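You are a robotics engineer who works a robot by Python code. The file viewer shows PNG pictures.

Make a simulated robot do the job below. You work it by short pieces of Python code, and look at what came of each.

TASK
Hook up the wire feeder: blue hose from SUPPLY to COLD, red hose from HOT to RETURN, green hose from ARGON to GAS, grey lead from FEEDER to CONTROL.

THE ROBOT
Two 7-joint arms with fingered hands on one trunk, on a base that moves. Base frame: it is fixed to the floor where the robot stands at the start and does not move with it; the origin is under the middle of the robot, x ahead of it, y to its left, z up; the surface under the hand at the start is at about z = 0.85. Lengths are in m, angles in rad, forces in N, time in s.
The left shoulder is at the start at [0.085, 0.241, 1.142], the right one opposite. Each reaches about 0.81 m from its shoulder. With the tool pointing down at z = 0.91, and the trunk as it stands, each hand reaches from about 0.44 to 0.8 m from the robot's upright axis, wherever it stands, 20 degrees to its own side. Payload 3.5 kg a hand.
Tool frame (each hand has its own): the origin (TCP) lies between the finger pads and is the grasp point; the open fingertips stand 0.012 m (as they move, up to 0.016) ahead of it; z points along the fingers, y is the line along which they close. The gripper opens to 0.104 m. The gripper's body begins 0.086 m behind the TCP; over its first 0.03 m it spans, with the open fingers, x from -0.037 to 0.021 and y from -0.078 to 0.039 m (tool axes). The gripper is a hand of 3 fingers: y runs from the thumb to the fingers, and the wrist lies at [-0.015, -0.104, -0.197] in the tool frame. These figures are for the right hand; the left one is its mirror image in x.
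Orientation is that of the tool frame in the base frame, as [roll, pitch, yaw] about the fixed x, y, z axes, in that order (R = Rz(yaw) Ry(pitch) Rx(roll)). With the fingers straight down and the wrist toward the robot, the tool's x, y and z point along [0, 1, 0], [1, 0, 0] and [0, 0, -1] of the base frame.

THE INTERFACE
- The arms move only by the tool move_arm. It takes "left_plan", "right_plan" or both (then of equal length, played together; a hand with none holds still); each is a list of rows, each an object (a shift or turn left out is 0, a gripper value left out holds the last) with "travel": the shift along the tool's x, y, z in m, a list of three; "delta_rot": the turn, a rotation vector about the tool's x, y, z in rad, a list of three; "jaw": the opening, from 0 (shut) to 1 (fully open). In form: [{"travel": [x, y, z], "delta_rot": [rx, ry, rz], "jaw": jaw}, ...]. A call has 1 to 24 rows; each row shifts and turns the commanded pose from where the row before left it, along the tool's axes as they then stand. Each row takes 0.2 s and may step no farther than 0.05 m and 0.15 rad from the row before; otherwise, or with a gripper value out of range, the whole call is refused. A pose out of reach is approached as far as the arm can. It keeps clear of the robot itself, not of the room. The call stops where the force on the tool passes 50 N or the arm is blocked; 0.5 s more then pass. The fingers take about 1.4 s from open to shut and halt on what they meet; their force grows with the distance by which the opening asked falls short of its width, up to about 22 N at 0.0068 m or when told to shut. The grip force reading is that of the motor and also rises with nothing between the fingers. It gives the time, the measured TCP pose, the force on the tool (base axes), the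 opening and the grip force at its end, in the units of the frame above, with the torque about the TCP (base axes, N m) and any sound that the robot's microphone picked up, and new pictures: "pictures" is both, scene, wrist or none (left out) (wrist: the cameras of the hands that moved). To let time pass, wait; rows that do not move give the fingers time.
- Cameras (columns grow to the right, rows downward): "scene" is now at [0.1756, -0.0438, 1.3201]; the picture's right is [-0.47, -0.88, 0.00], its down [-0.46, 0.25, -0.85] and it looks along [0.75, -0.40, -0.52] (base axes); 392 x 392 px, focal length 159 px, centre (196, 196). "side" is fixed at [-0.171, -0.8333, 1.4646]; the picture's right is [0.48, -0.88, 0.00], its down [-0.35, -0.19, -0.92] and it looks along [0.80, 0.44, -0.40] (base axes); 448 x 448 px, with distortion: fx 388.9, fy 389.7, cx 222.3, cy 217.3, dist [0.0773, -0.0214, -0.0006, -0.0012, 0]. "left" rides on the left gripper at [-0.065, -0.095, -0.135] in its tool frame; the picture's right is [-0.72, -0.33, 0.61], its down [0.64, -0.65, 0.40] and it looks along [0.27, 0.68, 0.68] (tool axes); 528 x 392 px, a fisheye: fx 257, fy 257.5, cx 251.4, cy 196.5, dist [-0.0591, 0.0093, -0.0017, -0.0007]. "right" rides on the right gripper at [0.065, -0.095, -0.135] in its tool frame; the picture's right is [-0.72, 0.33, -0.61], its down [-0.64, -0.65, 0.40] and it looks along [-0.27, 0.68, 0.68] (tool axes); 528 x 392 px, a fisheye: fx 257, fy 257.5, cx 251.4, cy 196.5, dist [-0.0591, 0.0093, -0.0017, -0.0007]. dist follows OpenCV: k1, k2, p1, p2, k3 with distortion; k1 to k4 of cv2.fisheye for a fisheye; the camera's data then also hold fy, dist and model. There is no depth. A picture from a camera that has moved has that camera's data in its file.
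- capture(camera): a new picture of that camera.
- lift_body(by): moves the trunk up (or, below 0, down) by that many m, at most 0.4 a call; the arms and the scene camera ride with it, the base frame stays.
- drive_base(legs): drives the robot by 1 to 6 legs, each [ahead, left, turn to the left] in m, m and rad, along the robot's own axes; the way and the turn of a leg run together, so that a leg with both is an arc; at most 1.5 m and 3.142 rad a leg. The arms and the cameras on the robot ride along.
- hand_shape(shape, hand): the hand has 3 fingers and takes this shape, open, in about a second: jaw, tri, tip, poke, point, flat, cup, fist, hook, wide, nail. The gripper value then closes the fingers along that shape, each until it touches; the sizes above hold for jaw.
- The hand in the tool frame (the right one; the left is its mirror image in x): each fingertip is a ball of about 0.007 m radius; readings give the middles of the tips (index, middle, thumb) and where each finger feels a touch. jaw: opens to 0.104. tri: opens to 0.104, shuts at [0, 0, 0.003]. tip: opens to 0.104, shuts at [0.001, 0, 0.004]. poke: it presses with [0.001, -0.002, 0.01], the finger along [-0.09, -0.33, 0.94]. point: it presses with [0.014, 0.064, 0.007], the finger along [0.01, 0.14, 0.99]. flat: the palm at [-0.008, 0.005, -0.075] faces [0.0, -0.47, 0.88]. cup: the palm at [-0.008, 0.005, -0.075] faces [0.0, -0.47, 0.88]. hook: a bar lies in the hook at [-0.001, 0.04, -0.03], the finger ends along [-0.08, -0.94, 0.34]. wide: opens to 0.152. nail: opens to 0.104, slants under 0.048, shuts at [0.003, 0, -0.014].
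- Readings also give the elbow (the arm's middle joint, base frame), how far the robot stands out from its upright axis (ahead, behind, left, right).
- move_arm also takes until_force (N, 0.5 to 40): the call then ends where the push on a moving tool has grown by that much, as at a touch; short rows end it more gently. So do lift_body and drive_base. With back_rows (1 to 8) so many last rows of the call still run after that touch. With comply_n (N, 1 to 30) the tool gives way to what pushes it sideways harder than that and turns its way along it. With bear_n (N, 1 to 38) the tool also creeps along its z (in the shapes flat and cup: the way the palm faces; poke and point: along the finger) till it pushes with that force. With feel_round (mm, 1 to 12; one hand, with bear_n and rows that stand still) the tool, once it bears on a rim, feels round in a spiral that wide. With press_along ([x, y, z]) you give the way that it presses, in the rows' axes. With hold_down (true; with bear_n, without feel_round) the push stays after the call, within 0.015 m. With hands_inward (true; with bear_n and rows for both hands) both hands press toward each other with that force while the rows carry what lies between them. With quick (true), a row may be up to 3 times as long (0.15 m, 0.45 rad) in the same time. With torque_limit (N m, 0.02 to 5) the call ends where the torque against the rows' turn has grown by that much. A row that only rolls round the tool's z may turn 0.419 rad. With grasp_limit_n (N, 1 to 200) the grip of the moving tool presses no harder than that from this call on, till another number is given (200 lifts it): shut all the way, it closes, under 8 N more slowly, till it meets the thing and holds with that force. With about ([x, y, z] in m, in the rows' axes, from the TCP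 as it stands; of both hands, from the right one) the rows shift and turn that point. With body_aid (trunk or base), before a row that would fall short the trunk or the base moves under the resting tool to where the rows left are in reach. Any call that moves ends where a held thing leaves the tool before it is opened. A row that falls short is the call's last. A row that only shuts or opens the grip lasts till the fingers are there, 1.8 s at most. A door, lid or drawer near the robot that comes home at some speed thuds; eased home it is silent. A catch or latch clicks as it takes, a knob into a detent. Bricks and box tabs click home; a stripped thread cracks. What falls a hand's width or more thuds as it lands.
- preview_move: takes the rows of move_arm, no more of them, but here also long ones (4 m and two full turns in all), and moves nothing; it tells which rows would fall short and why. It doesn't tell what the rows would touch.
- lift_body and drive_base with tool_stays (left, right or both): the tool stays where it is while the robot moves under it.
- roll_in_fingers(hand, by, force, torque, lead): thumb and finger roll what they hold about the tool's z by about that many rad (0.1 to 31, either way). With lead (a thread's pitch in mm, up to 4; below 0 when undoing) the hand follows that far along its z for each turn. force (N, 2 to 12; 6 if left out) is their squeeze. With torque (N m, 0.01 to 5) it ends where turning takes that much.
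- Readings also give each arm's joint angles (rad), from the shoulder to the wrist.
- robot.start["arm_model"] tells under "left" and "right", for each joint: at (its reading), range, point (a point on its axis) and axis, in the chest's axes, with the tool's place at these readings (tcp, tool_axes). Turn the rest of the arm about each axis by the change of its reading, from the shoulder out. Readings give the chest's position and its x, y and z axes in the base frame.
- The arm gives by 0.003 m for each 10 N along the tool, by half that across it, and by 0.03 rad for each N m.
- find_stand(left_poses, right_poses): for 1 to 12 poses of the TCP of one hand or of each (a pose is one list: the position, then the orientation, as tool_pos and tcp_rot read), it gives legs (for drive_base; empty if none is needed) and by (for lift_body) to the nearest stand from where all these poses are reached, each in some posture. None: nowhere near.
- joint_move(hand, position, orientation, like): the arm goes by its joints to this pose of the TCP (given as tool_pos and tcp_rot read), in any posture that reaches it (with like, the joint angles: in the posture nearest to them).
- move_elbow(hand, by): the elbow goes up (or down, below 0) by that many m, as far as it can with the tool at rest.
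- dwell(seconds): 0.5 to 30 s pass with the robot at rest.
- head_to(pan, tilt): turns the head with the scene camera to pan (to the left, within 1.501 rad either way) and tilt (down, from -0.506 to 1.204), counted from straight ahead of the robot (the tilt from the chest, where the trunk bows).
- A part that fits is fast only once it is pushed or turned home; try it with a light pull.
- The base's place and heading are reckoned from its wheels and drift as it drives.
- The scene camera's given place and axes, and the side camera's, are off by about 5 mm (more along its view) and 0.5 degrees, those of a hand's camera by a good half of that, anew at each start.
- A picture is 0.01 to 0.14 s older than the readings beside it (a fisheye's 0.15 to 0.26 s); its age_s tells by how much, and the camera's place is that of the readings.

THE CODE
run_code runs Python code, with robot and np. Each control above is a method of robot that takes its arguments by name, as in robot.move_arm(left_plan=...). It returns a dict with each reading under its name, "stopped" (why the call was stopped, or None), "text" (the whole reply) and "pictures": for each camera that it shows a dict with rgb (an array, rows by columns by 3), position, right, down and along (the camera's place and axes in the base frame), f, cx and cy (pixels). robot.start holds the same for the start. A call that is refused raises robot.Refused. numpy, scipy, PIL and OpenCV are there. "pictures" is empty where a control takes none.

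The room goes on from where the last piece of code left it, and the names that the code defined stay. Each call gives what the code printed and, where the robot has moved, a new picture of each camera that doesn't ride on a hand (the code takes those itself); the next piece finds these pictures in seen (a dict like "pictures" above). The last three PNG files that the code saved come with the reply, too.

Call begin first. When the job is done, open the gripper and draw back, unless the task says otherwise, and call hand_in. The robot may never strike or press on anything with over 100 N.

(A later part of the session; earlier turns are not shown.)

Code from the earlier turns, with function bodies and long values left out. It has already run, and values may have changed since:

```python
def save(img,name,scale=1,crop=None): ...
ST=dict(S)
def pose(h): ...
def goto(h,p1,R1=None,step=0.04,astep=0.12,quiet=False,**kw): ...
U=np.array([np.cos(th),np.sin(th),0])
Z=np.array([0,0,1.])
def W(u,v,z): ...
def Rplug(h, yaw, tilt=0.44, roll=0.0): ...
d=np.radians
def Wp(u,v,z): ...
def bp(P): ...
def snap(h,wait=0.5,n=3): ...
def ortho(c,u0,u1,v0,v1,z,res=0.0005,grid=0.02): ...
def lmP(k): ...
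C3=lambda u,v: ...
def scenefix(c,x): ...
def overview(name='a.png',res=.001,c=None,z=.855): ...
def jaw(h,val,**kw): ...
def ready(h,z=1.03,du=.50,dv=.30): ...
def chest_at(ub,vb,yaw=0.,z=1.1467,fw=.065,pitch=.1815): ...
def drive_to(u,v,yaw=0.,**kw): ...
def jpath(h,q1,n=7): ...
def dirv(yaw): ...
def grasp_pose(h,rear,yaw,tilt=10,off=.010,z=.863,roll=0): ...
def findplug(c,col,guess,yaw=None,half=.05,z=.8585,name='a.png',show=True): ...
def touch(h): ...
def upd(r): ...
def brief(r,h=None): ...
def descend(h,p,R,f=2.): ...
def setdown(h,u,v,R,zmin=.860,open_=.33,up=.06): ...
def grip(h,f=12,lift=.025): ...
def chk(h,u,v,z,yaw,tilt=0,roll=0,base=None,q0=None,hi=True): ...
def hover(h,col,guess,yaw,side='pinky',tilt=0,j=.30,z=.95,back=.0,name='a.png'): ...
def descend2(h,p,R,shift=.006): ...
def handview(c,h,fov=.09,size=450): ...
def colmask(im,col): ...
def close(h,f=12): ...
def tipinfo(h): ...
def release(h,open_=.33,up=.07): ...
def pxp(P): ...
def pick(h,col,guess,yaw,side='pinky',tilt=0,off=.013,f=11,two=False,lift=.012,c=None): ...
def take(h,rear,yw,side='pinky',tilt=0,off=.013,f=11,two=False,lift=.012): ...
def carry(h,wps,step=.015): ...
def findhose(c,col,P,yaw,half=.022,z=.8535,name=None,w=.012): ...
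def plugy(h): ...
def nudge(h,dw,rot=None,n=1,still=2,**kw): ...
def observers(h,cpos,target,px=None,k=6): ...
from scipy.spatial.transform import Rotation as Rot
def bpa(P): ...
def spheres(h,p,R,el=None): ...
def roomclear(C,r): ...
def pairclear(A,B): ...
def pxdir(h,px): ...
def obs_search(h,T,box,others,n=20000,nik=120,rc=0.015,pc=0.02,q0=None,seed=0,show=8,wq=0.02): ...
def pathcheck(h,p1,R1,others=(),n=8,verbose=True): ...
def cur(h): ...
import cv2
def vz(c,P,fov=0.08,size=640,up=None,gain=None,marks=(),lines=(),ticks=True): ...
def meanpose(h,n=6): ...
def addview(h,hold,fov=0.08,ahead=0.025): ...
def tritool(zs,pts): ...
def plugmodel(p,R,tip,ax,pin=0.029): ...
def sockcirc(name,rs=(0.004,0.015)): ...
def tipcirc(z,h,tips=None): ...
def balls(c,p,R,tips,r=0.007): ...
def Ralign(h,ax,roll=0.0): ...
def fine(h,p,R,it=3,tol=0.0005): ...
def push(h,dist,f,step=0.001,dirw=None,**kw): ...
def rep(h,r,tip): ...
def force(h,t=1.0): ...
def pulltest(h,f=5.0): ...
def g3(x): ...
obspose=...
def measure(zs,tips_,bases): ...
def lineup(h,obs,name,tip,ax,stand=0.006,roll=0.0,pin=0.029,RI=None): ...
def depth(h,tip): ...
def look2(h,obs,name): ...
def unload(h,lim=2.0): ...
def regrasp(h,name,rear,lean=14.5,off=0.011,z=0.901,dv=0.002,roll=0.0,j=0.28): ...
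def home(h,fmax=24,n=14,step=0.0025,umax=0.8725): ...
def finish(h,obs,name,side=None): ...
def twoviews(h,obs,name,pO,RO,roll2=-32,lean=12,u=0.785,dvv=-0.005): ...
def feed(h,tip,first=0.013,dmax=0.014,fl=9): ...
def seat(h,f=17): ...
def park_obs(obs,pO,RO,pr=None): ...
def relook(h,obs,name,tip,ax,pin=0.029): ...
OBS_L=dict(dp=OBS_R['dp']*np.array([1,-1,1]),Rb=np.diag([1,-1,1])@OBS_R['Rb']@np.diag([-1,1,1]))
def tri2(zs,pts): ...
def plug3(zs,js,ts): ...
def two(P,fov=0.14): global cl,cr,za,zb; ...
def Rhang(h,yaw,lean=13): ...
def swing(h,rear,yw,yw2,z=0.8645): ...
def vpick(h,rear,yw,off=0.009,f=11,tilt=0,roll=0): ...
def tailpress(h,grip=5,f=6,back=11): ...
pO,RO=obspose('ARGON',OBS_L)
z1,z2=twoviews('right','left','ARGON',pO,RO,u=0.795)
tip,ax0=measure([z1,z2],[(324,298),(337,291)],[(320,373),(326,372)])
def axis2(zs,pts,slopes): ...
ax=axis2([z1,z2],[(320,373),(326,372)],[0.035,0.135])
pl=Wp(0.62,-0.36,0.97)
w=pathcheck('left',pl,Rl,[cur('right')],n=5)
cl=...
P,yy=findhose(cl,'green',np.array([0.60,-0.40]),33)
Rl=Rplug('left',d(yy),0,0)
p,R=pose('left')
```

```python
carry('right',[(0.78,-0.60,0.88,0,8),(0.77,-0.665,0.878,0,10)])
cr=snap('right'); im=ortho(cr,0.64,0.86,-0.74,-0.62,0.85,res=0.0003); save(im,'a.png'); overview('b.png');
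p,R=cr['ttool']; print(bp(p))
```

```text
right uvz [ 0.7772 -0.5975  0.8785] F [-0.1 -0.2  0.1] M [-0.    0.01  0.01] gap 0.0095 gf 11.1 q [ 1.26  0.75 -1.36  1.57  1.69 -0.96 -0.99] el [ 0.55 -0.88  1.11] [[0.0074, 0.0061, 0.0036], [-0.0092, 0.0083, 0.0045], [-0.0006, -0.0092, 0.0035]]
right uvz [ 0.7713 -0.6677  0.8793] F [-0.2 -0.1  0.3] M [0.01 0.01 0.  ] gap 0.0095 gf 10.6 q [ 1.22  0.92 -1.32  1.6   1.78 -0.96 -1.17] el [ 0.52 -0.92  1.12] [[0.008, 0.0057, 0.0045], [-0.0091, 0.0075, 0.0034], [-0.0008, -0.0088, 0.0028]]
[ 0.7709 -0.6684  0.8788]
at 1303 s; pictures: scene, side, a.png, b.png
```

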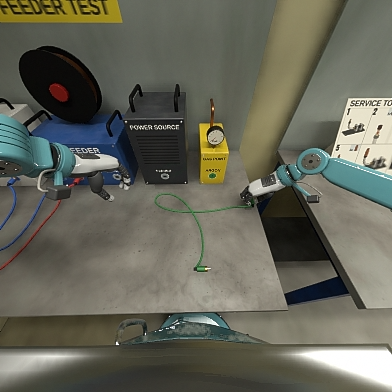

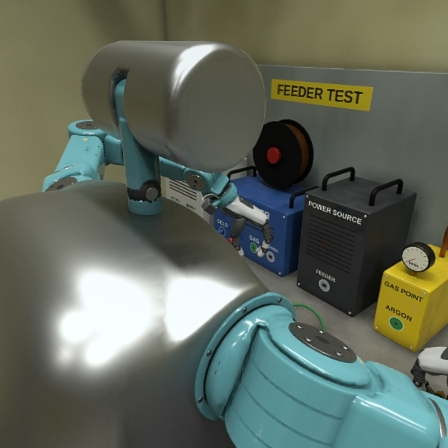

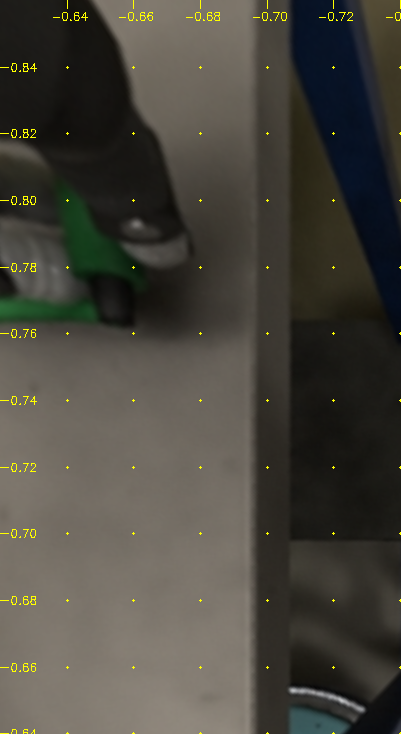

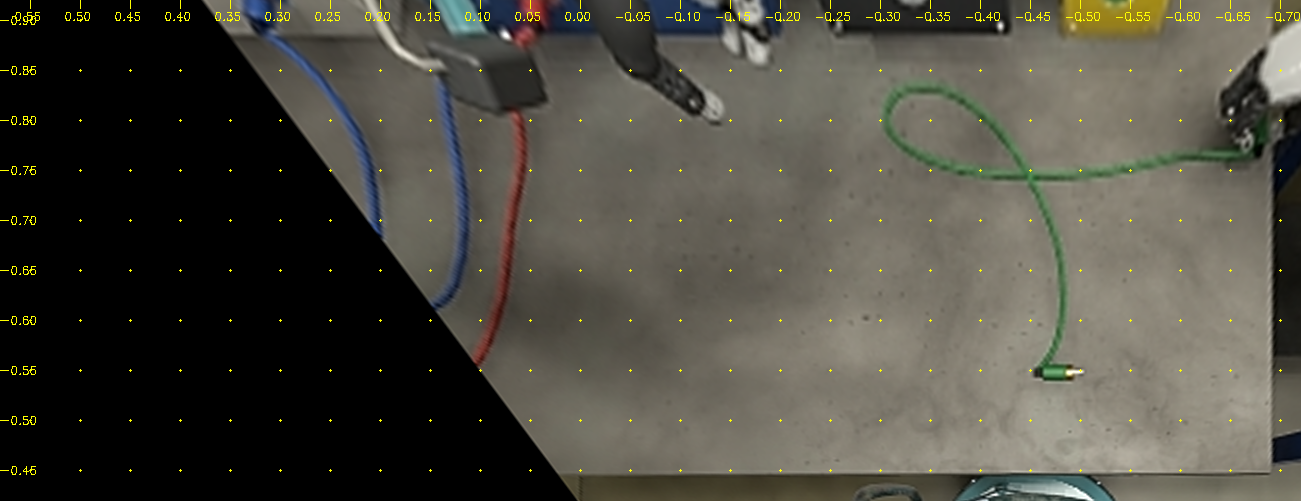

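```python
def edgepress(h,Pe,yaw,ax,a0,lean=13.5,roll=13,grip=4,f=8,back=12):
    """Pe: bench (u,v) for the plug axis under the thumb; plug laid along yaw"""
    s=1 if h=='right' else -1
    Rg=Rplug(h,d(yaw),d(lean),d(roll*s))
    a=Rg@np.array([ax[0],ax[1],np.sin(d(lean))]); e=np.arctan2(a@dirv(yaw+90),a@dirv(yaw))
    Rg=Rot.from_rotvec(-Z*e).as_matrix()@Rg
    def P(z): return Wp(Pe[0],Pe[1],z)-Rg@a0
    goto(h,P(0.870),Rg,step=0.008,astep=0.06,quiet=True)
    for k in range(2):
        if np.linalg.norm(pose(h)[0]-P(0.870))>0.001: goto(h,P(0.870),Rg,quiet=True)
    print('over',bp(pose(h)[0]+pose(h)[1]@a0).round(4))
    r=robot.move_arm(**{h+'_plan':[{'jaw':0.0},{}]},grasp_limit_n=grip); upd(r)
    goto(h,P(0.854),Rg,step=0.001,until_force=2)
    p,R=pose(h)
    for k in range(2):
        r=robot.move_arm(**{h+'_plan':[{}]*8},bear_n=f,press_along=[float(x) for x in R.T@(-Z)]); upd(r); brief(r,h); print('  axis pt',bp(pose(h)[0]+pose(h)[1]@a0).round(4),r['stopped'])
    r=robot.move_arm(**{h+'_plan':[{'jaw':0.0},{},{}]},grasp_limit_n=back); upd(r); brief(r,h)
    p,R=pose(h); goto(h,p+Z*0.012,R,step=0.003); tipinfo(h)
edgepress('right',(0.77,-0.6913),0,ax,np.array([0,-0.0005,0.0048]))
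cr=snap('right'); p,R=cr['ttool']; save(vz(cr,p,fov=0.06,size=480,up=-R[:,0])['im'],'z.png')
```

```text
over [ 0.7686 -0.6906  0.8712]
right uvz [ 0.7696 -0.6923  0.8664] F [-0.5 -0.2  1.3] M [ 0.04  0.02 -0.01] gap 0.0083 gf 4.4 q [ 0.99  1.01 -1.16  1.52  2.09 -0.87 -1.54] el [ 0.48 -0.93  1.1 ] [[0.0096, 0.0069, 0.0047], [-0.0091, 0.0072, 0.0039], [0.0007, -0.0092, 0.0045]]
STOPPED stopped in row 14 (right hand): the force on the tool changed by as much as was asked; the commanded pose now 
right uvz [ 0.7697 -0.692   0.8659] F [-1.2 -0.6  6.6] M [0.12 0.08 0.06] gap 0.0084 gf 3.6 q [ 0.99  1.   -1.15  1.52  2.09 -0.87 -1.54] el [ 0.48 -0.93  1.1 ] [[0.0092, 0.0057, 0.0042], [-0.0092, 0.0067, 0.0046], [-0.0002, -0.0089, 0.0045]]
  axis pt [ 0.7708 -0.6915  0.8612] None
right uvz [ 0.7707 -0.6933  0.8655] F [-1.4 -0.3  8. ] M [0.12 0.11 0.02] gap 0.0084 gf 4.0 q [ 0.99  1.   -1.15  1.52  2.09 -0.87 -1.55] el [ 0.48 -0.93  1.1 ] [[0.01, 0.0064, 0.0044], [-0.0092, 0.0079, 0.0047], [-0.0003, -0.0091, 0.0042]]
  axis pt [ 0.7719 -0.6927  0.8608] None
right uvz [ 0.7706 -0.6932  0.8654] F [-1.6 -0.5  9. ] M [0.1  0.12 0.01] gap 0.0081 gf 12.5 q [ 0.99  1.   -1.15  1.52  2.09 -0.87 -1.55] el [ 0.48 -0.93  1.1 ] [[0.009, 0.0047, 0.0037], [-0.0098, 0.0082, 0.0037], [0.0002, -0.009, 0.0034]]
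right uvz [ 0.7718 -0.6925  0.8727] F [ 0.4 -0.4  0.6] M [-0.01  0.03 -0.01] gap 0.008 gf 12.0 q [ 1.    1.01 -1.15  1.53  2.08 -0.87 -1.52] el [ 0.48 -0.94  1.1 ] [[0.0091, 0.0056, 0.0052], [-0.0086, 0.0081, 0.0046], [-0.0003, -0.0086, 0.0033]]
  tips [[0.0087, 0.0108, 0.0052], [-0.0083, 0.0127, 0.0049], [-0.0011, -0.0137, 0.0025]]
at 1315 s; pictures: scene, side, z.png
```

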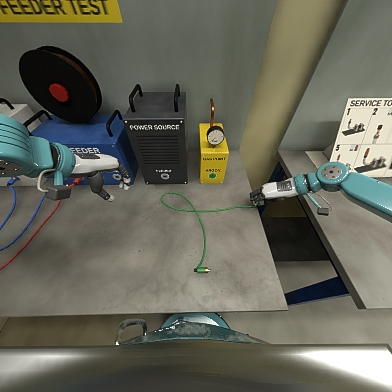

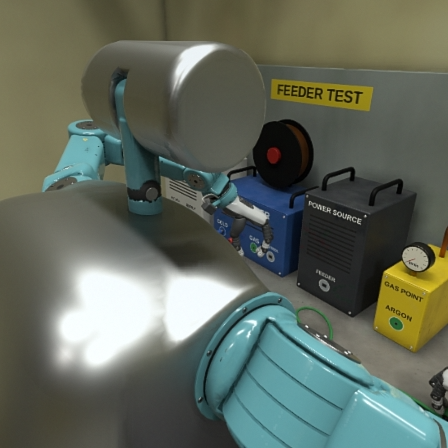

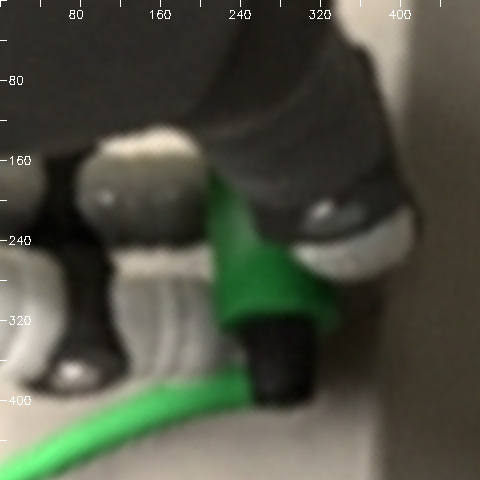

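```python
def edgeregrip(h,Pe,yaw,a0,lean=13.5,roll=13,f=12,j=0.175,skew=0.0):
    s=1 if h=='right' else -1
    Rg=Rplug(h,d(yaw-skew*s),d(lean),d(roll*s))
    def P(z): return Wp(Pe[0],Pe[1],z)-Rg@a0
    goto(h,P(0.869),Rg,step=0.008,astep=0.06,quiet=True)
    for k in range(2):
        if np.linalg.norm(pose(h)[0]-P(0.869))>0.001: goto(h,P(0.869),Rg,quiet=True)
    goto(h,P(0.854),Rg,step=0.001,until_force=1.5)
    print('axis pt',bp(pose(h)[0]+pose(h)[1]@a0).round(4))
    jaw(h,j)
    p,R=pose(h); r=goto(h,p-Z*0.008,R,step=0.001,until_force=2); 
    c=snap(h); p,R=c['ttool']; return c
c=edgeregrip('right',(0.77,-0.6905),0,np.array([0,-0.001,0.0048]),skew=2)
p,R=c['ttool']; print(bp(p)); save(np.hstack([vz(c,p,fov=0.06,size=480,up=-R[:,0])['im'],cv2.resize(ortho(c,0.74,0.80,-0.72,-0.66,0.8578,res=0.000125,grid=0.01),(480,480))]),'z.png')
```

```text
right uvz [ 0.7691 -0.6918  0.8648] F [-0.5 -0.9  0.3] M [ 0.01 -0.01 -0.01] gap 0.008 gf 11.6 q [ 0.98  1.01 -1.14  1.53  2.07 -0.87 -1.53] el [ 0.48 -0.94  1.1 ] [[0.0091, 0.0065, 0.0047], [-0.0086, 0.0077, 0.0045], [-0.0001, -0.0083, 0.0047]]
STOPPED stopped in row 12 (right hand): the force on the tool changed by as much as was asked; the commanded pose now 
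axis pt [ 0.7702 -0.6918  0.86  ]
right uvz [ 0.7683 -0.6929  0.8651] F [-0.6 -0.   3.2] M [0.05 0.   0.01] gap 0.0174 gf 0.1 q [ 0.98  1.01 -1.14  1.53  2.07 -0.87 -1.53] el [ 0.48 -0.93  1.1 ] 
STOPPED stopped in row 6 (right hand): the force on the tool changed by as much as was asked; the commanded pose now l
[ 0.7686 -0.6928  0.8643]
at 1323 s; pictures: scene, side, z.png
```

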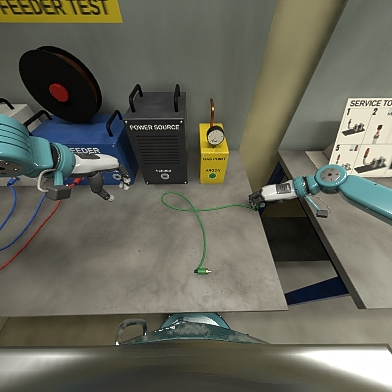

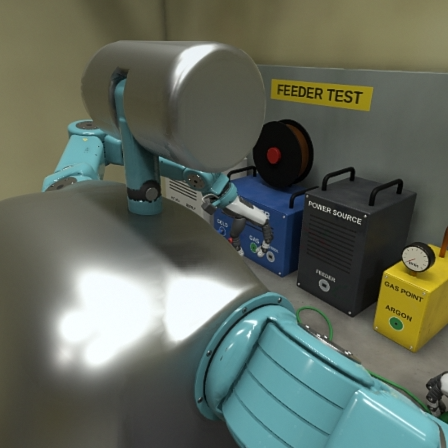

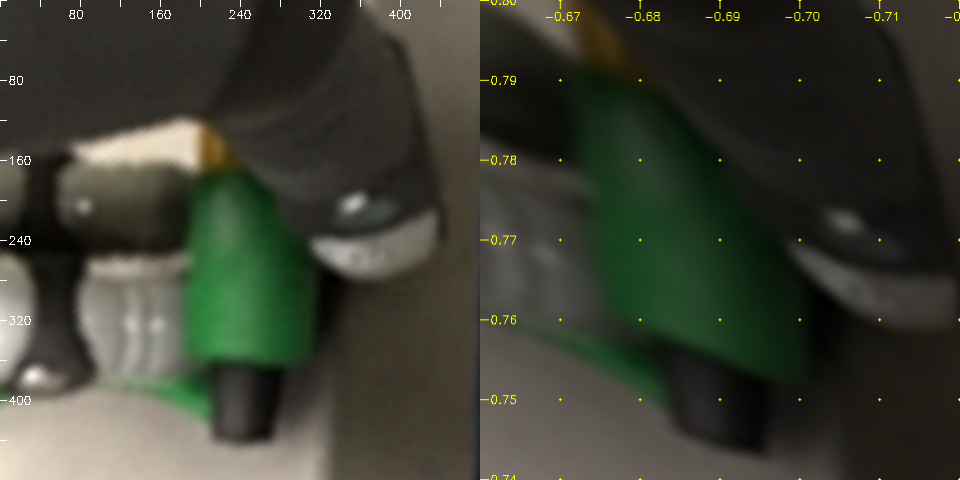

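```python
close('right',8)
p,R=pose('right'); goto('right',p+W(0,0.008,0.005),R,step=0.002,quiet=True)
print(pathcheck('right',p+W(0.065,0.008,0.005),R,[],n=2))
goto('right',p+W(0.065,0.008,0.005),R,step=0.008)
c=snap('right'); p,R=c['ttool']; print(bp(p)); save(np.hstack([vz(c,p,fov=0.09,size=480,up=-R[:,0])['im'],cv2.resize(ortho(c,0.77,0.87,-0.73,-0.63,0.85,res=0.0002,grid=0.01),(480,480))]),'z.png')
```

```text
right uvz [ 0.7684 -0.6926  0.8655] F [0.1 0.8 2.9] M [ 0.09  0.04 -0.03] gap 0.0092 gf 8.6 q [ 0.98  1.01 -1.14  1.53  2.07 -0.87 -1.53] el [ 0.48 -0.93  1.1 ] [[0.0098, 0.0077, 0.0037], [-0.0076, 0.007, 0.0033], [-0.0013, -0.0092, 0.0019]]
0.50 [ 0.801 -0.684  0.869] e 0.000 m 0.81 rc 0.000 pc 1.000 [ 1.04  0.91 -1.14  1.39  2.05 -0.92 -1.54] [ 0.5  -0.91  1.09]
1.00 [ 0.833 -0.685  0.87 ] e 0.000 m 0.80 rc 0.001 pc 1.000 [ 1.1   0.8  -1.13  1.2   2.06 -1.   -1.59] [ 0.53 -0.89  1.09]
5.338665522458541e-05
right uvz [ 0.8334 -0.6843  0.8716] F [ 0.1 -0.3 -0.8] M [ 0.03 -0.01  0.03] gap 0.0091 gf 8.0 q [ 1.08  0.8  -1.1   1.2   2.05 -1.01 -1.59] el [ 0.53 -0.89  1.09] [[0.0098, 0.0082, 0.004], [-0.0091, 0.0053, 0.0024], [-0.0017, -0.0094, 0.0019]]
[ 0.8331 -0.6841  0.8706]
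at 1329 s; pictures: scene, side, z.png
```

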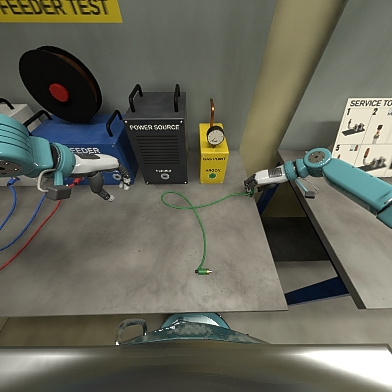

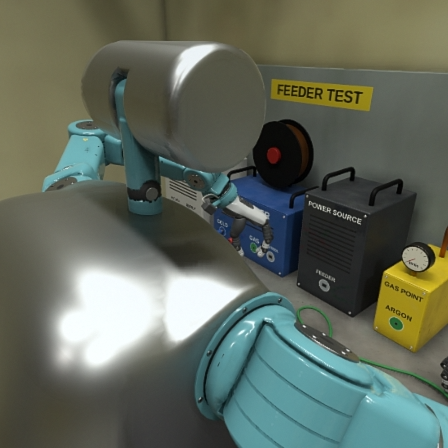

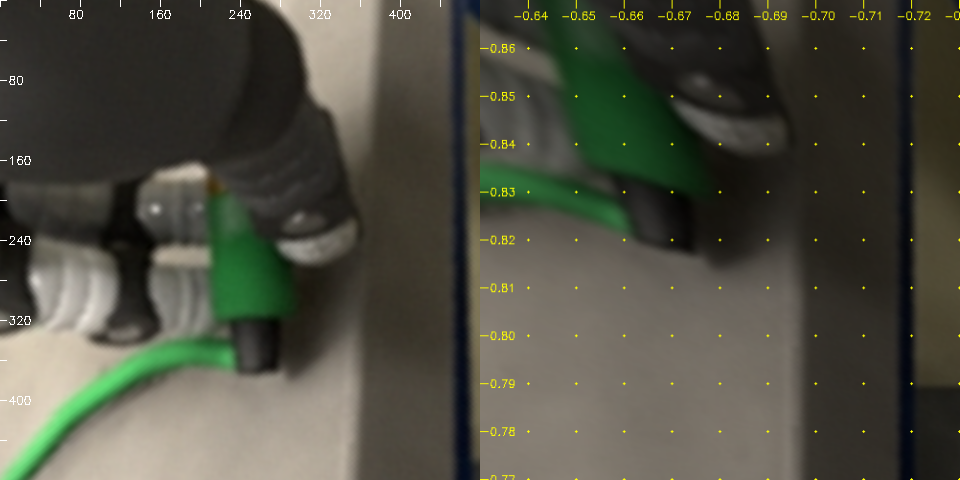

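```python
for uu,vv in [(0.83,-0.56),(0.72,-0.57)]:
    for yy,tl in [(90,-15),(70,0),(50,0)]:
        q=chk('left',uu,vv,0.864,yy,tl,0,base=(0.27,-0.45))
        print('   pc %.3f'%pairclear(spheres('left',Wp(uu,vv,0.864),Rplug('left',d(yy),d(tl),0)),cur('right')),'rc %.3f'%roomclear(*spheres('left',Wp(uu,vv,0.89),Rplug('left',d(yy),d(tl),0))))
overview('b.png');
```

```text
left (0.83, -0.56, 0.864, 90) base (0.27, -0.45) q [ 0.82 -0.23 -0.92  0.86  0.08 -0.93  1.05] err 0.000 0.000 marg 0.18 el [ 0.53 -0.3   1.09]
   pc 0.051 rc -0.013
left (0.83, -0.56, 0.864, 70) base (0.27, -0.45) q [ 0.94 -0.27 -1.04  0.72  0.23 -0.91  0.65] err 0.000 0.000 marg 0.13 el [ 0.54 -0.31  1.12]
   pc 0.026 rc -0.011
left (0.83, -0.56, 0.864, 50) base (0.27, -0.45) q [ 0.96 -0.23 -0.99  0.68  0.55 -0.8   0.1 ] err 0.000 0.000 marg 0.17 el [ 0.55 -0.3   1.12]
   pc 0.019 rc -0.002
left (0.72, -0.57, 0.864, 90) base (0.27, -0.45) q [ 0.54 -0.12 -1.01  1.4  -0.12 -1.22  1.17] err 0.000 0.000 marg 0.28 el [ 0.47 -0.27  1.03]
   pc 0.059 rc 0.023
left (0.72, -0.57, 0.864, 70) base (0.27, -0.45) q [ 0.67 -0.12 -1.12  1.32  0.02 -1.24  0.83] err 0.000 0.000 marg 0.28 el [ 0.5  -0.27  1.05]
   pc 0.042 rc 0.023
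left (0.72, -0.57, 0.864, 50) base (0.27, -0.45) q [ 0.69 -0.06 -1.08  1.34  0.27 -1.09  0.42] err 0.000 0.000 marg 0.34 el [ 0.5  -0.25  1.05]
   pc 0.039 rc 0.023
at 1329 s; pictures: b.png
```

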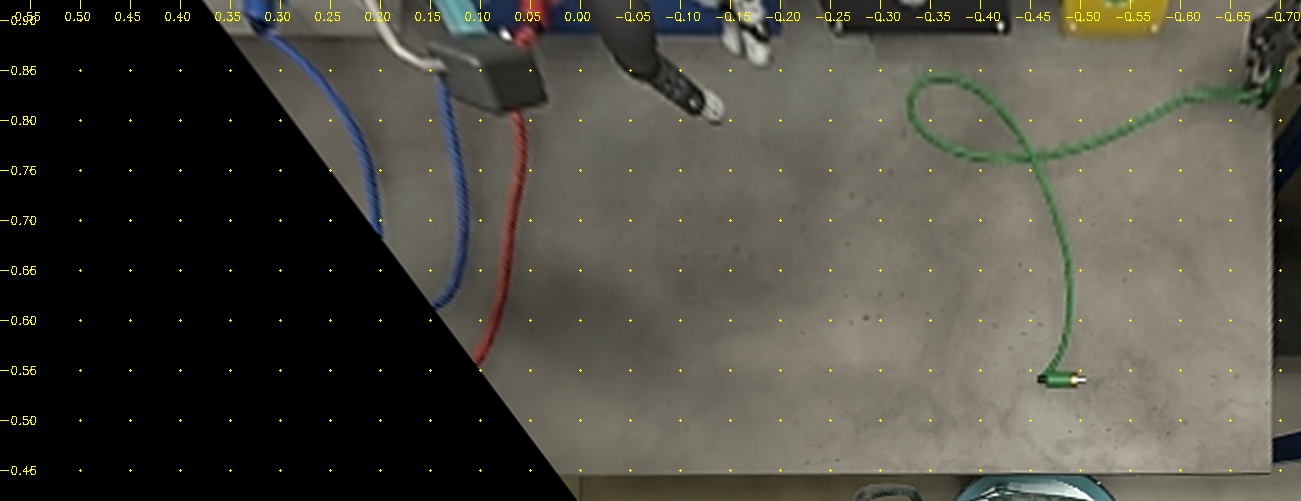

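```python
Rl=Rplug('left',d(90),d(-10),d(-15)); pl=Wp(0.81,-0.548,0.92)
jaw('left',0.06)
w=pathcheck('left',pl,Rl,[cur('right')],n=4)
goto('left',pl,Rl)
cl=snap('left'); P,yy=findhose(cl,'green',np.array([0.79,-0.548]),-65)
goto('left',Wp(P[0]+0.024,-0.548,0.875),Rl,step=0.01,quiet=True)
goto('left',Wp(P[0]+0.024,-0.548,0.860),Rl,step=0.0015,until_force=2)
p,R=pose('left')
goto('left',p+W(-0.085,-0.03,0.001),Rl,step=0.005,until_force=6)
cl=snap('left'); save(cl['rgb'],'l.png',2)
c=snap('right'); p,R=c['ttool']; save(vz(c,p,fov=0.09,size=480,up=-R[:,0])['im'],'z.png')
```

```text
0.25 [ 0.731 -0.324  0.996] e 0.000 m 0.23 rc 0.092 pc 0.288 [ 1.89  0.89 -1.88  2.28  0.87 -1.01  1.27] [0.55 0.   1.24]
0.50 [ 0.757 -0.399  0.971] e 0.000 m 0.38 rc 0.066 pc 0.213 [ 1.74  0.6  -1.83  2.14  0.66 -1.16  1.57] [ 0.61 -0.07  1.21]
0.75 [ 0.784 -0.473  0.945] e 0.000 m 0.61 rc 0.042 pc 0.139 [ 1.62  0.32 -1.81  1.9   0.53 -1.26  1.76] [ 0.63 -0.14  1.18]
1.00 [ 0.81  -0.548  0.92 ] e 0.000 m 0.44 rc 0.019 pc 0.063 [ 1.52  0.04 -1.81  1.57  0.43 -1.3   1.88] [ 0.64 -0.23  1.15]
left uvz [ 0.809  -0.5482  0.918 ] F [ 0.5  0.3 -0.2] M [ 0.02  0.01 -0.01] gap 0.0075 gf 0.1 q [ 1.54  0.03 -1.83  1.57  0.45 -1.3   1.9 ] el [ 0.64 -0.23  1.16] 
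hose at [ 0.7936 -0.5463] yaw -64.9 width 0.0080 curv 2.3 cover 1.00
left uvz [ 0.8157 -0.5473  0.8648] F [ 0.1 -0.6 -0.2] M [-0.02 -0.01  0.01] gap 0.0075 gf 0.0 q [ 1.43 -0.   -1.89  1.44  0.35 -1.2   1.94] el [ 0.63 -0.24  1.12] [None, None, [0.0055, -0.0115, 0.0114]]
STOPPED stopped in row 10 (left hand): the force on the tool changed by as much as was asked; the commanded pose now l
left uvz [ 0.7329 -0.5791  0.8657] F [ 0.4 -0.   0.1] M [-0.02  0.04  0.01] gap 0.0078 gf 0.2 q [ 1.17 -0.04 -1.68  1.62  0.12 -1.51  1.81] el [ 0.59 -0.25  1.06]
at 1343 s; pictures: scene, side, l.png, z.png
```

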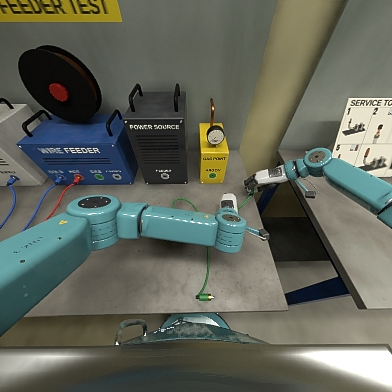

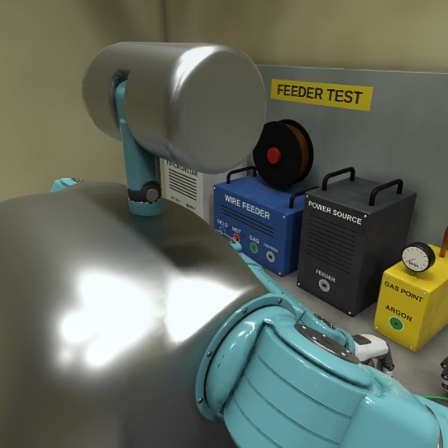

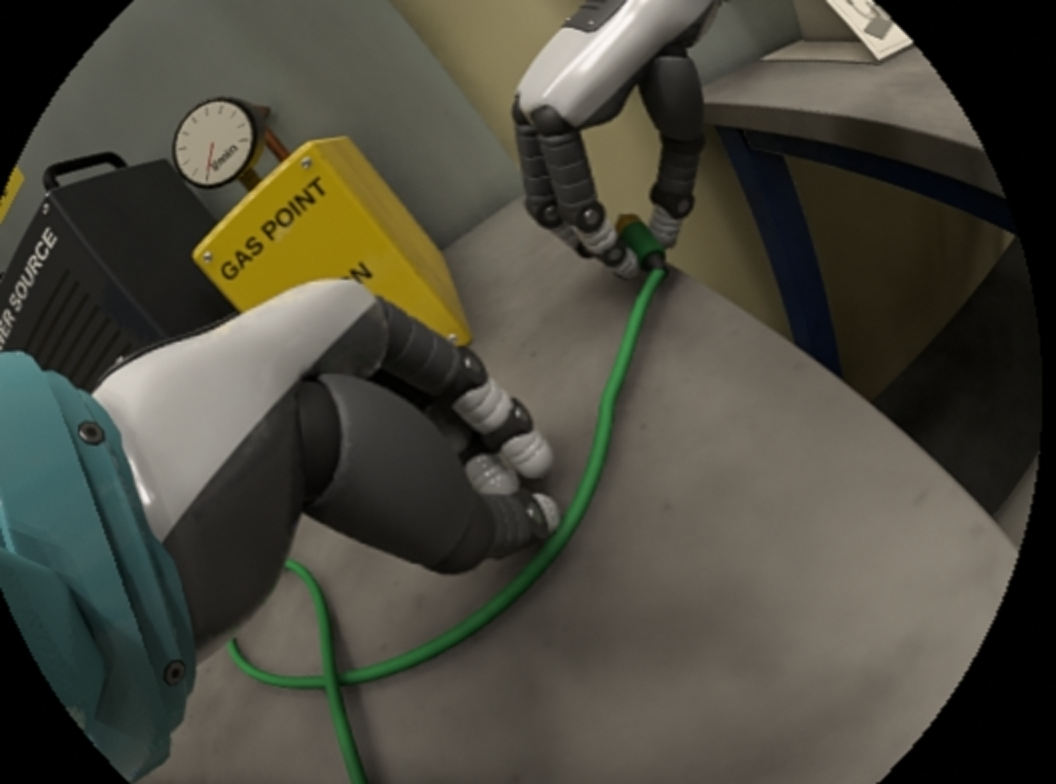

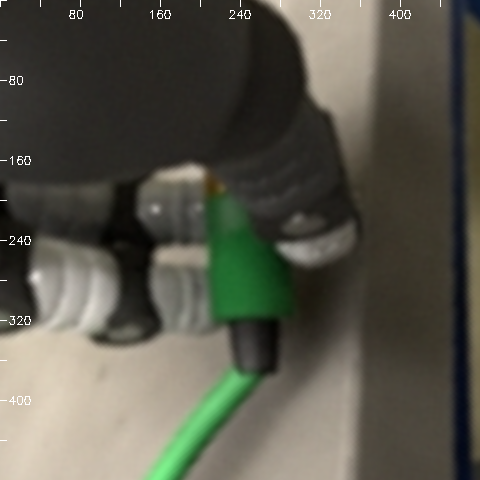

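```python
p,R=pose('left'); goto('left',p+W(0.015,0,0),R,step=0.005,quiet=True)
c=edgeregrip('right',(0.828,-0.6905),0,np.array([0,-0.001,0.003]),skew=1)
p,R=c['ttool']; print(bp(p)); cl=snap('left')
save(np.hstack([vz(c,p,fov=0.06,size=480,up=-R[:,0])['im'],cv2.resize(ortho(c,0.80,0.86,-0.72,-0.66,0.8578,res=0.000125,grid=0.01),(480,480)),vz(cl,p,fov=0.06,size=480,up=Z)['im']]),'z.png')
```

```text
right uvz [ 0.8284 -0.6897  0.8639] F [-0.4  0.4  1.1] M [-0.03  0.01 -0.01] gap 0.0093 gf 7.9 q [ 1.06  0.8  -1.09  1.18  2.06 -1.04 -1.63] el [ 0.52 -0.89  1.08] [[0.0093, 0.0074, 0.004], [-0.008, 0.0065, 0.0018], [-0.0015, -0.0084, 0.0021]]
STOPPED stopped in row 12 (right hand): the force on the tool changed by as much as was asked; the commanded pose now 
axis pt [ 0.8291 -0.69    0.8608]
right uvz [ 0.8279 -0.6902  0.8606] F [-0.2  0.4  1.5] M [0.01 0.   0.01] gap 0.0162 gf 0.0 q [ 1.06  0.79 -1.09  1.18  2.06 -1.04 -1.64] el [ 0.52 -0.89  1.08] [[0.0127, 0.0161, 0.0111], None, None]
STOPPED stopped in row 6 (right hand): the force on the tool changed by as much as was asked; the commanded pose now l
[ 0.8284 -0.6906  0.8605]
at 1353 s; pictures: scene, side, z.png
```

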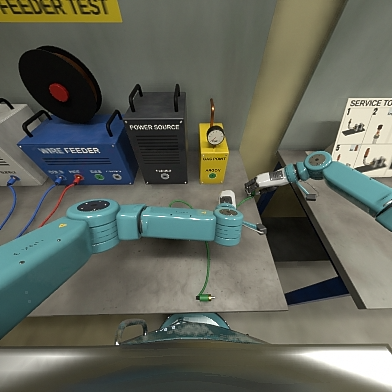

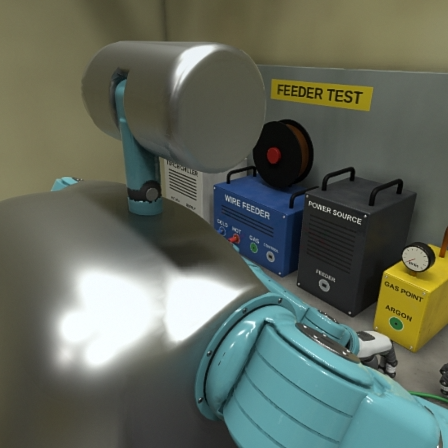

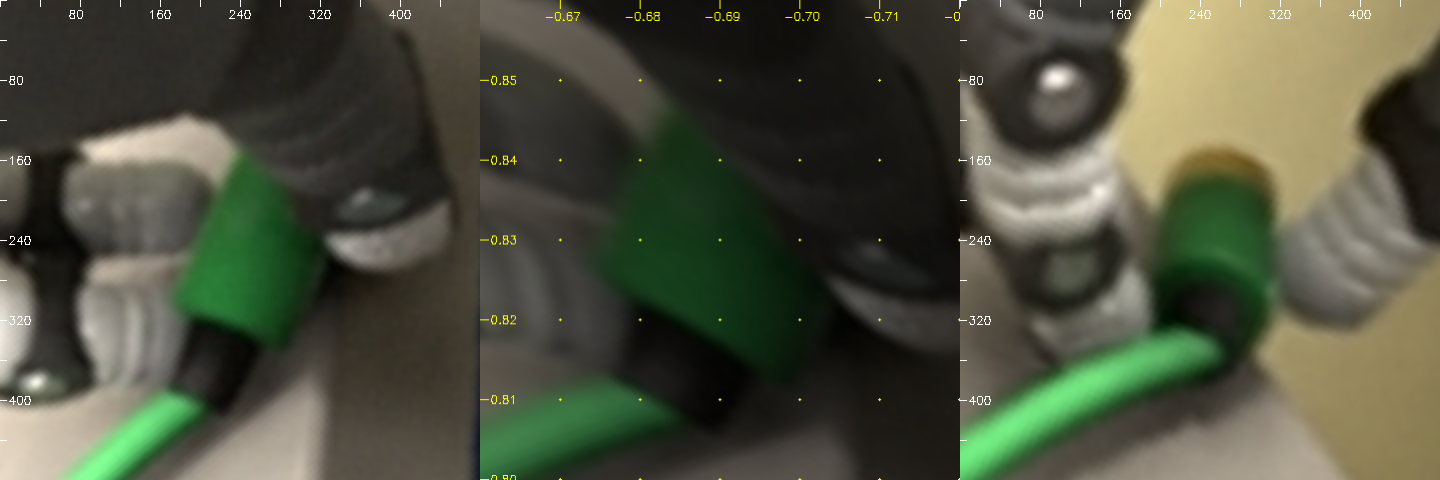

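```python
close('right',7); close('right',13)
p,R=pose('right'); goto('right',p+W(0,0.003,0.008),R,step=0.002,quiet=True); goto('right',p+W(-0.01,0.025,0.012),R,step=0.005); tipinfo('right')
c=snap('right'); p,R=c['ttool']; cl=snap('left')
save(np.hstack([vz(c,p,fov=0.06,size=480,up=-R[:,0])['im'],vz(cl,p,fov=0.06,size=480,up=Z)['im']]),'z.png')
```

```text
right uvz [ 0.8278 -0.6903  0.8606] F [-0.5  0.3  0.6] M [0.01 0.   0.  ] gap 0.0122 gf 6.5 q [ 1.06  0.79 -1.09  1.18  2.06 -1.04 -1.64] el [ 0.52 -0.89  1.08] [[0.0085, 0.011, 0.0049], [-0.0072, 0.0054, 0.0032], [-0.0016, -0.0089, 0.0026]]
right uvz [ 0.8279 -0.6903  0.8605] F [-0.1  0.1  1. ] M [ 0.02  0.03 -0.02] gap 0.0108 gf 13.3 q [ 1.06  0.79 -1.09  1.18  2.06 -1.04 -1.64] el [ 0.52 -0.89  1.08] [[0.0094, 0.0102, 0.0043], [-0.0073, 0.0071, 0.0043], [-0.0014, -0.0096, 0.003]]
right uvz [ 0.8181 -0.6655  0.8718] F [-0.5 -0.3 -0.3] M [0.03 0.01 0.01] gap 0.0106 gf 12.6 q [ 1.06  0.82 -1.1   1.31  2.   -0.98 -1.52] el [ 0.52 -0.89  1.09] [[0.009, 0.0091, 0.0017], [-0.0084, 0.006, 0.0035], [-0.0006, -0.0092, 0.0031]]
  tips [[0.009, 0.0134, 0.0039], [-0.0097, 0.0104, 0.0033], [0.0001, -0.0143, 0.003]]
at 1359 s; pictures: scene, side, z.png
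```

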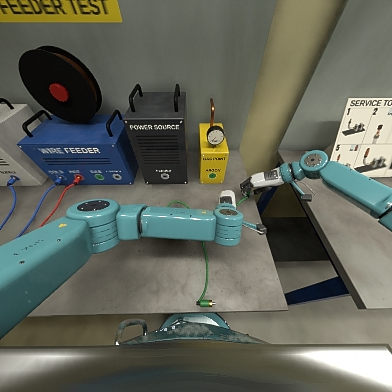

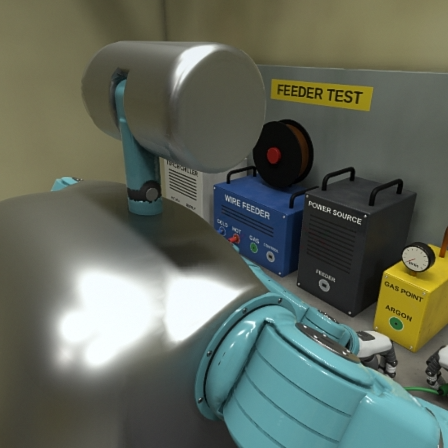

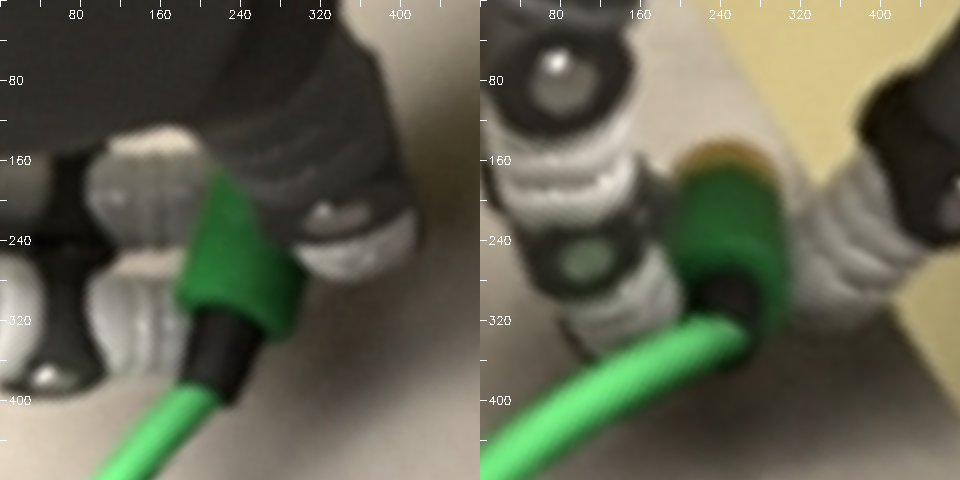

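```python
p,R=pose('left'); goto('left',p+W(0.01,0,0.0),R,step=0.005,quiet=True); goto('left',p+W(0.01,0,0.05),R,step=0.015,quiet=True)
jaw('left',0.22)
pl=Wp(0.66,-0.48,0.95); Rl=Rplug('left',d(5),0,0)
w=pathcheck('left',pl,Rl,[cur('right')],n=4)
goto('left',pl,Rl)
cl=snap('left'); save(ortho(cl,0.43,0.86,-0.65,-0.28,0.8535,res=0.0006),'a.png')
```

```text
0.25 [ 0.73  -0.554  0.924] e 0.000 m 0.58 rc 0.054 pc 0.043 [ 1.3   0.17 -1.58  1.87  0.34 -1.33  1.43] [ 0.62 -0.19  1.09]
0.50 [ 0.706 -0.53   0.933] e 0.000 m 0.53 rc 0.064 pc 0.066 [ 1.41  0.33 -1.61  1.98  0.58 -1.07  1.1 ] [ 0.62 -0.14  1.12]
0.75 [ 0.683 -0.505  0.941] e 0.000 m 0.52 rc 0.075 pc 0.096 [ 1.52  0.43 -1.66  2.    0.96 -0.86  0.63] [ 0.62 -0.11  1.16]
1.00 [ 0.66 -0.48  0.95] e 0.000 m 0.55 rc 0.083 pc 0.133 [ 1.55  0.48 -1.61  1.96  1.39 -0.88  0.03] [ 0.62 -0.1   1.16]
left uvz [ 0.663  -0.4824  0.9499] F [0.3 0.6 0.5] M [0.01 0.03 0.  ] gap 0.0211 gf 0.0 q [ 1.66  0.46 -1.74  1.94  1.46 -0.76  0.03] el [ 0.62 -0.1   1.19]
at 1367 s; pictures: scene, side, a.png
```

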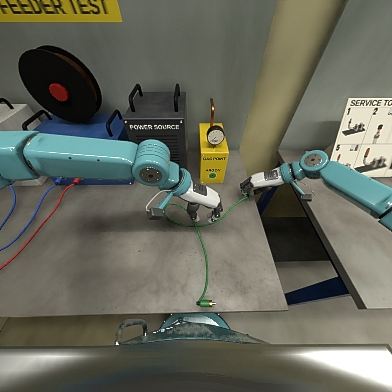

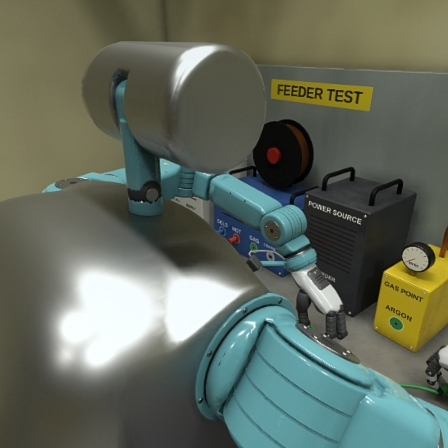

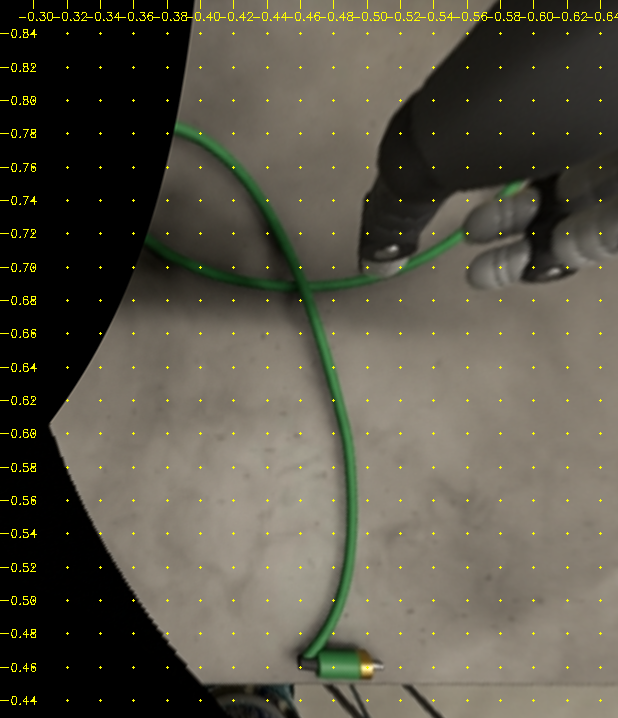

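```python
P,yy=findhose(cl,'green',np.array([0.615,-0.486]),11)
Rl=Rplug('left',d(yy),0,0)
descend('left',Wp(P[0],P[1],0.8625),Rl)
close('left',6)
p,R=pose('left'); goto('left',p+W(0.02,0.003,0.004),R,step=0.004,quiet=True)
goto('left',p+W(0.05,0.02,0.014),R,step=0.008,quiet=True)
goto('left',p+W(0.11,0.05,0.018),Rplug('left',d(yy+10),0,0),step=0.008)
overview('a.png')
release('left',0.3,0.08)
overview('b.png');
```

```text
hose at [ 0.6146 -0.4837] yaw 13.9 width 0.0071 curv 1.5 cover 1.00
left uvz [ 0.6156 -0.4849  0.8635] F [ 0.2 -0.1  1. ] M [ 0.05  0.   -0.02] gap 0.0215 gf 0.0 q [ 1.45  0.44 -1.85  2.05  0.87 -0.76  0.54] el [ 0.62 -0.11  1.13] 
STOPPED stopped in row 8 (left hand): the force on the tool changed by as much as was asked; the commanded pose now li
left uvz [ 0.6162 -0.4849  0.8636] F [-0.4 -0.4  2.8] M [ 0.01  0.   -0.02] gap 0.0 gf 6.1 q [ 1.45  0.44 -1.85  2.05  0.87 -0.76  0.54] el [ 0.61 -0.11  1.13] [None, [0.0121, 0.0029, 0.0138], [-0.0046, -0.0148, 0.0139]]
left uvz [ 0.7268 -0.4359  0.8824] F [-0.3 -0.7 -0.4] M [-0.01 -0.01  0.04] gap 0.0 gf 6.5 q [ 1.58  0.53 -1.86  1.82  1.18 -0.64  0.32] el [ 0.61 -0.08  1.17] 
left uvz [ 0.7255 -0.4349  0.9625] F [ 0.4 -0.3 -0.2] M [0.   0.04 0.02] gap 0.0313 gf 0.2 q [ 1.74  0.56 -1.78  1.9   1.37 -0.75  0.28] el [ 0.61 -0.07  1.21]
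at 1382 s; pictures: scene, side, a.png, b.png
```

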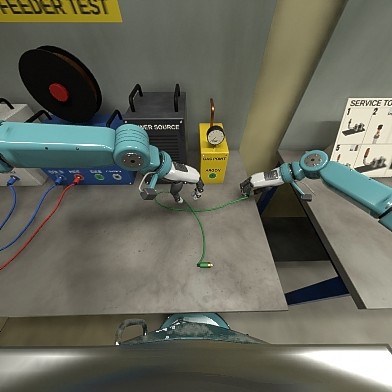

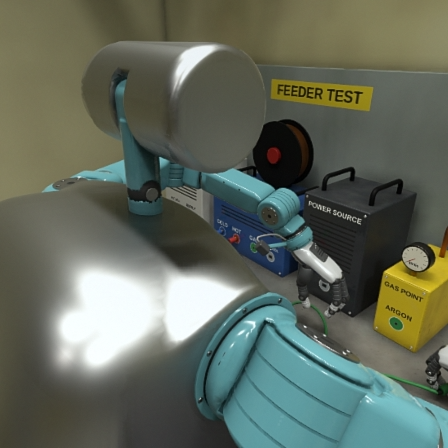

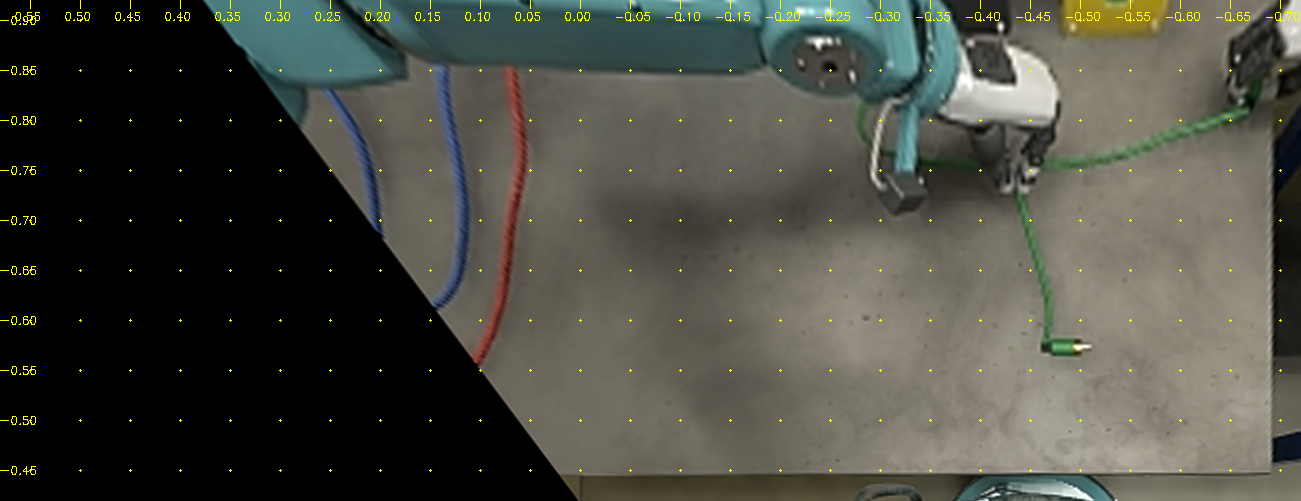

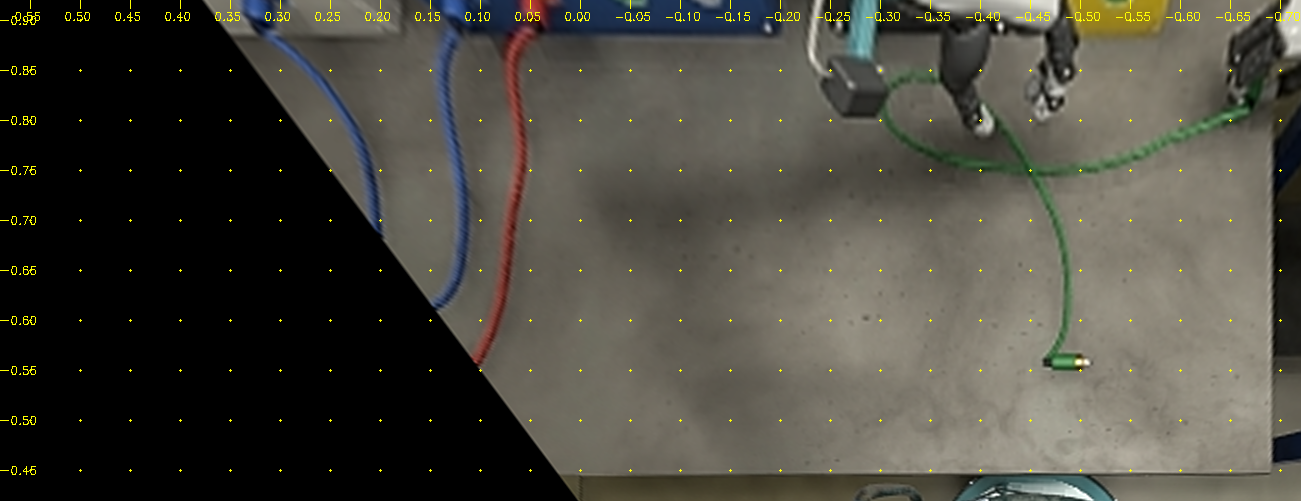

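```python
goto('left',Wp(0.72,-0.38,1.0),Rplug('left',d(60),0,0))
close('right',20); upd(robot.dwell(seconds=1.5)); brief(ST,'right')
carry('right',[(0.81,-0.60,0.88,5,13)])
pO,RO=obspose('ARGON',OBS_L)
z1,z2=twoviews('right','left','ARGON',pO,RO,u=0.795,lean=13); overview('b.png');
```

```text
left uvz [ 0.7219 -0.3795  0.9978] F [0.2 0.1 0. ] M [ 0.01 -0.03  0.  ] gap 0.0313 gf 0.0 q [ 1.78  0.7  -1.72  2.18  0.99 -1.12  1.14] el [ 0.59 -0.04  1.22] 
right uvz [ 0.8182 -0.6653  0.8717] F [ 0.3  0.4 -0.2] M [ 0.02  0.01 -0.03] gap 0.0116 gf 20.6 q [ 1.06  0.82 -1.1   1.31  2.01 -0.98 -1.52] el [ 0.52 -0.9   1.09] [[0.0091, 0.0088, 0.0019], [-0.0071, 0.006, 0.0031], [-0.0016, -0.0085, 0.003]]
right uvz [ 0.8181 -0.6654  0.8717] F [-0.1 -0.  -0.1] M [-0.01 -0.   -0.04] gap 0.0116 gf 19.6 q [ 1.06  0.82 -1.1   1.31  2.01 -0.98 -1.52] el [ 0.52 -0.9   1.09] [[0.0083, 0.0093, 0.0016], [-0.0072, 0.006, 0.0035], [-0.0009, -0.0085, 0.0028]]
{'right hand out of reach, approached as far as the arm can': 'row 1', 'left hand out of reach, approached as far as the arm can': 'row 3 (row 3: joint 6, 7 at its end (1 is at the shoulder); short by 0.019 m and 0.0 rad)', 'heard': 'snap'}
right uvz [ 0.8079 -0.6001  0.8819] F [ 0.2 -0.6 -0.5] M [ 0.02  0.01 -0.03] gap 0.0116 gf 20.1 q [ 1.22  0.69 -1.26  1.45  1.69 -1.01 -1.19] el [ 0.56 -0.87  1.1 ] [[0.0089, 0.0088, 0.0025], [-0.006, 0.0068, 0.0031], [-0.0007, -0.009, 0.003]]
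right uvz [ 0.7968 -0.5262  0.8982] F [ 0.   0.  -0.1] M [-0.03  0.01  0.  ] gap 0.0116 gf 19.7 q [ 1.28  0.59 -1.34  1.56  1.5  -0.93 -0.81] el [ 0.58 -0.84  1.11] [[0.0092, 0.0089, 0.0018], [-0.007, 0.006, 0.0038], [-0.0005, -0.0094, 0.0035]]
path 0.0591376128431764
left uvz [ 0.721  -0.3996  1.0052] F [-0.4 -0.5 -0.5] M [ 0.01  0.02 -0.01] gap 0.0313 gf 0.0 q [ 1.71  0.56 -1.58  1.69  1.79 -1.42  2.08] el [ 0.61 -0.07  1.21] 
left uvz [ 0.7503 -0.429   0.9242] F [-0.6 -0.3 -0.5] M [-0.03  0.04 -0.01] gap 0.0313 gf 0.1 q [ 1.56  0.42 -1.63  1.46  1.67 -1.31  1.99] el [ 0.62 -0.12  1.17] 
loc n 5 shift [ 0.0003 -0.0002] dyaw -0.0017 med px 0.18 sd [0.0002 0.0002 0.0021]
loc n 9 shift [-0.0001 -0.0001] dyaw 0.0032 med px 0.16 sd [0.0001 0.0002 0.0015]
right uvz [ 0.7976 -0.5246  0.933 ] F [ 0.8 -0.7 -0.6] M [-0.03 -0.04 -0.02] gap 0.0105 gf 20.0 q [ 0.96  0.68 -0.99  1.49  2.09 -0.82 -1.4 ] el [ 0.53 -0.86  1.05] [[0.0089, 0.0079, 0.0023], [-0.0086, 0.006, 0.0045], [-0.0007, -0.0091, 0.0024]]
at 1399 s; pictures: scene, side, z.png, b.png
```

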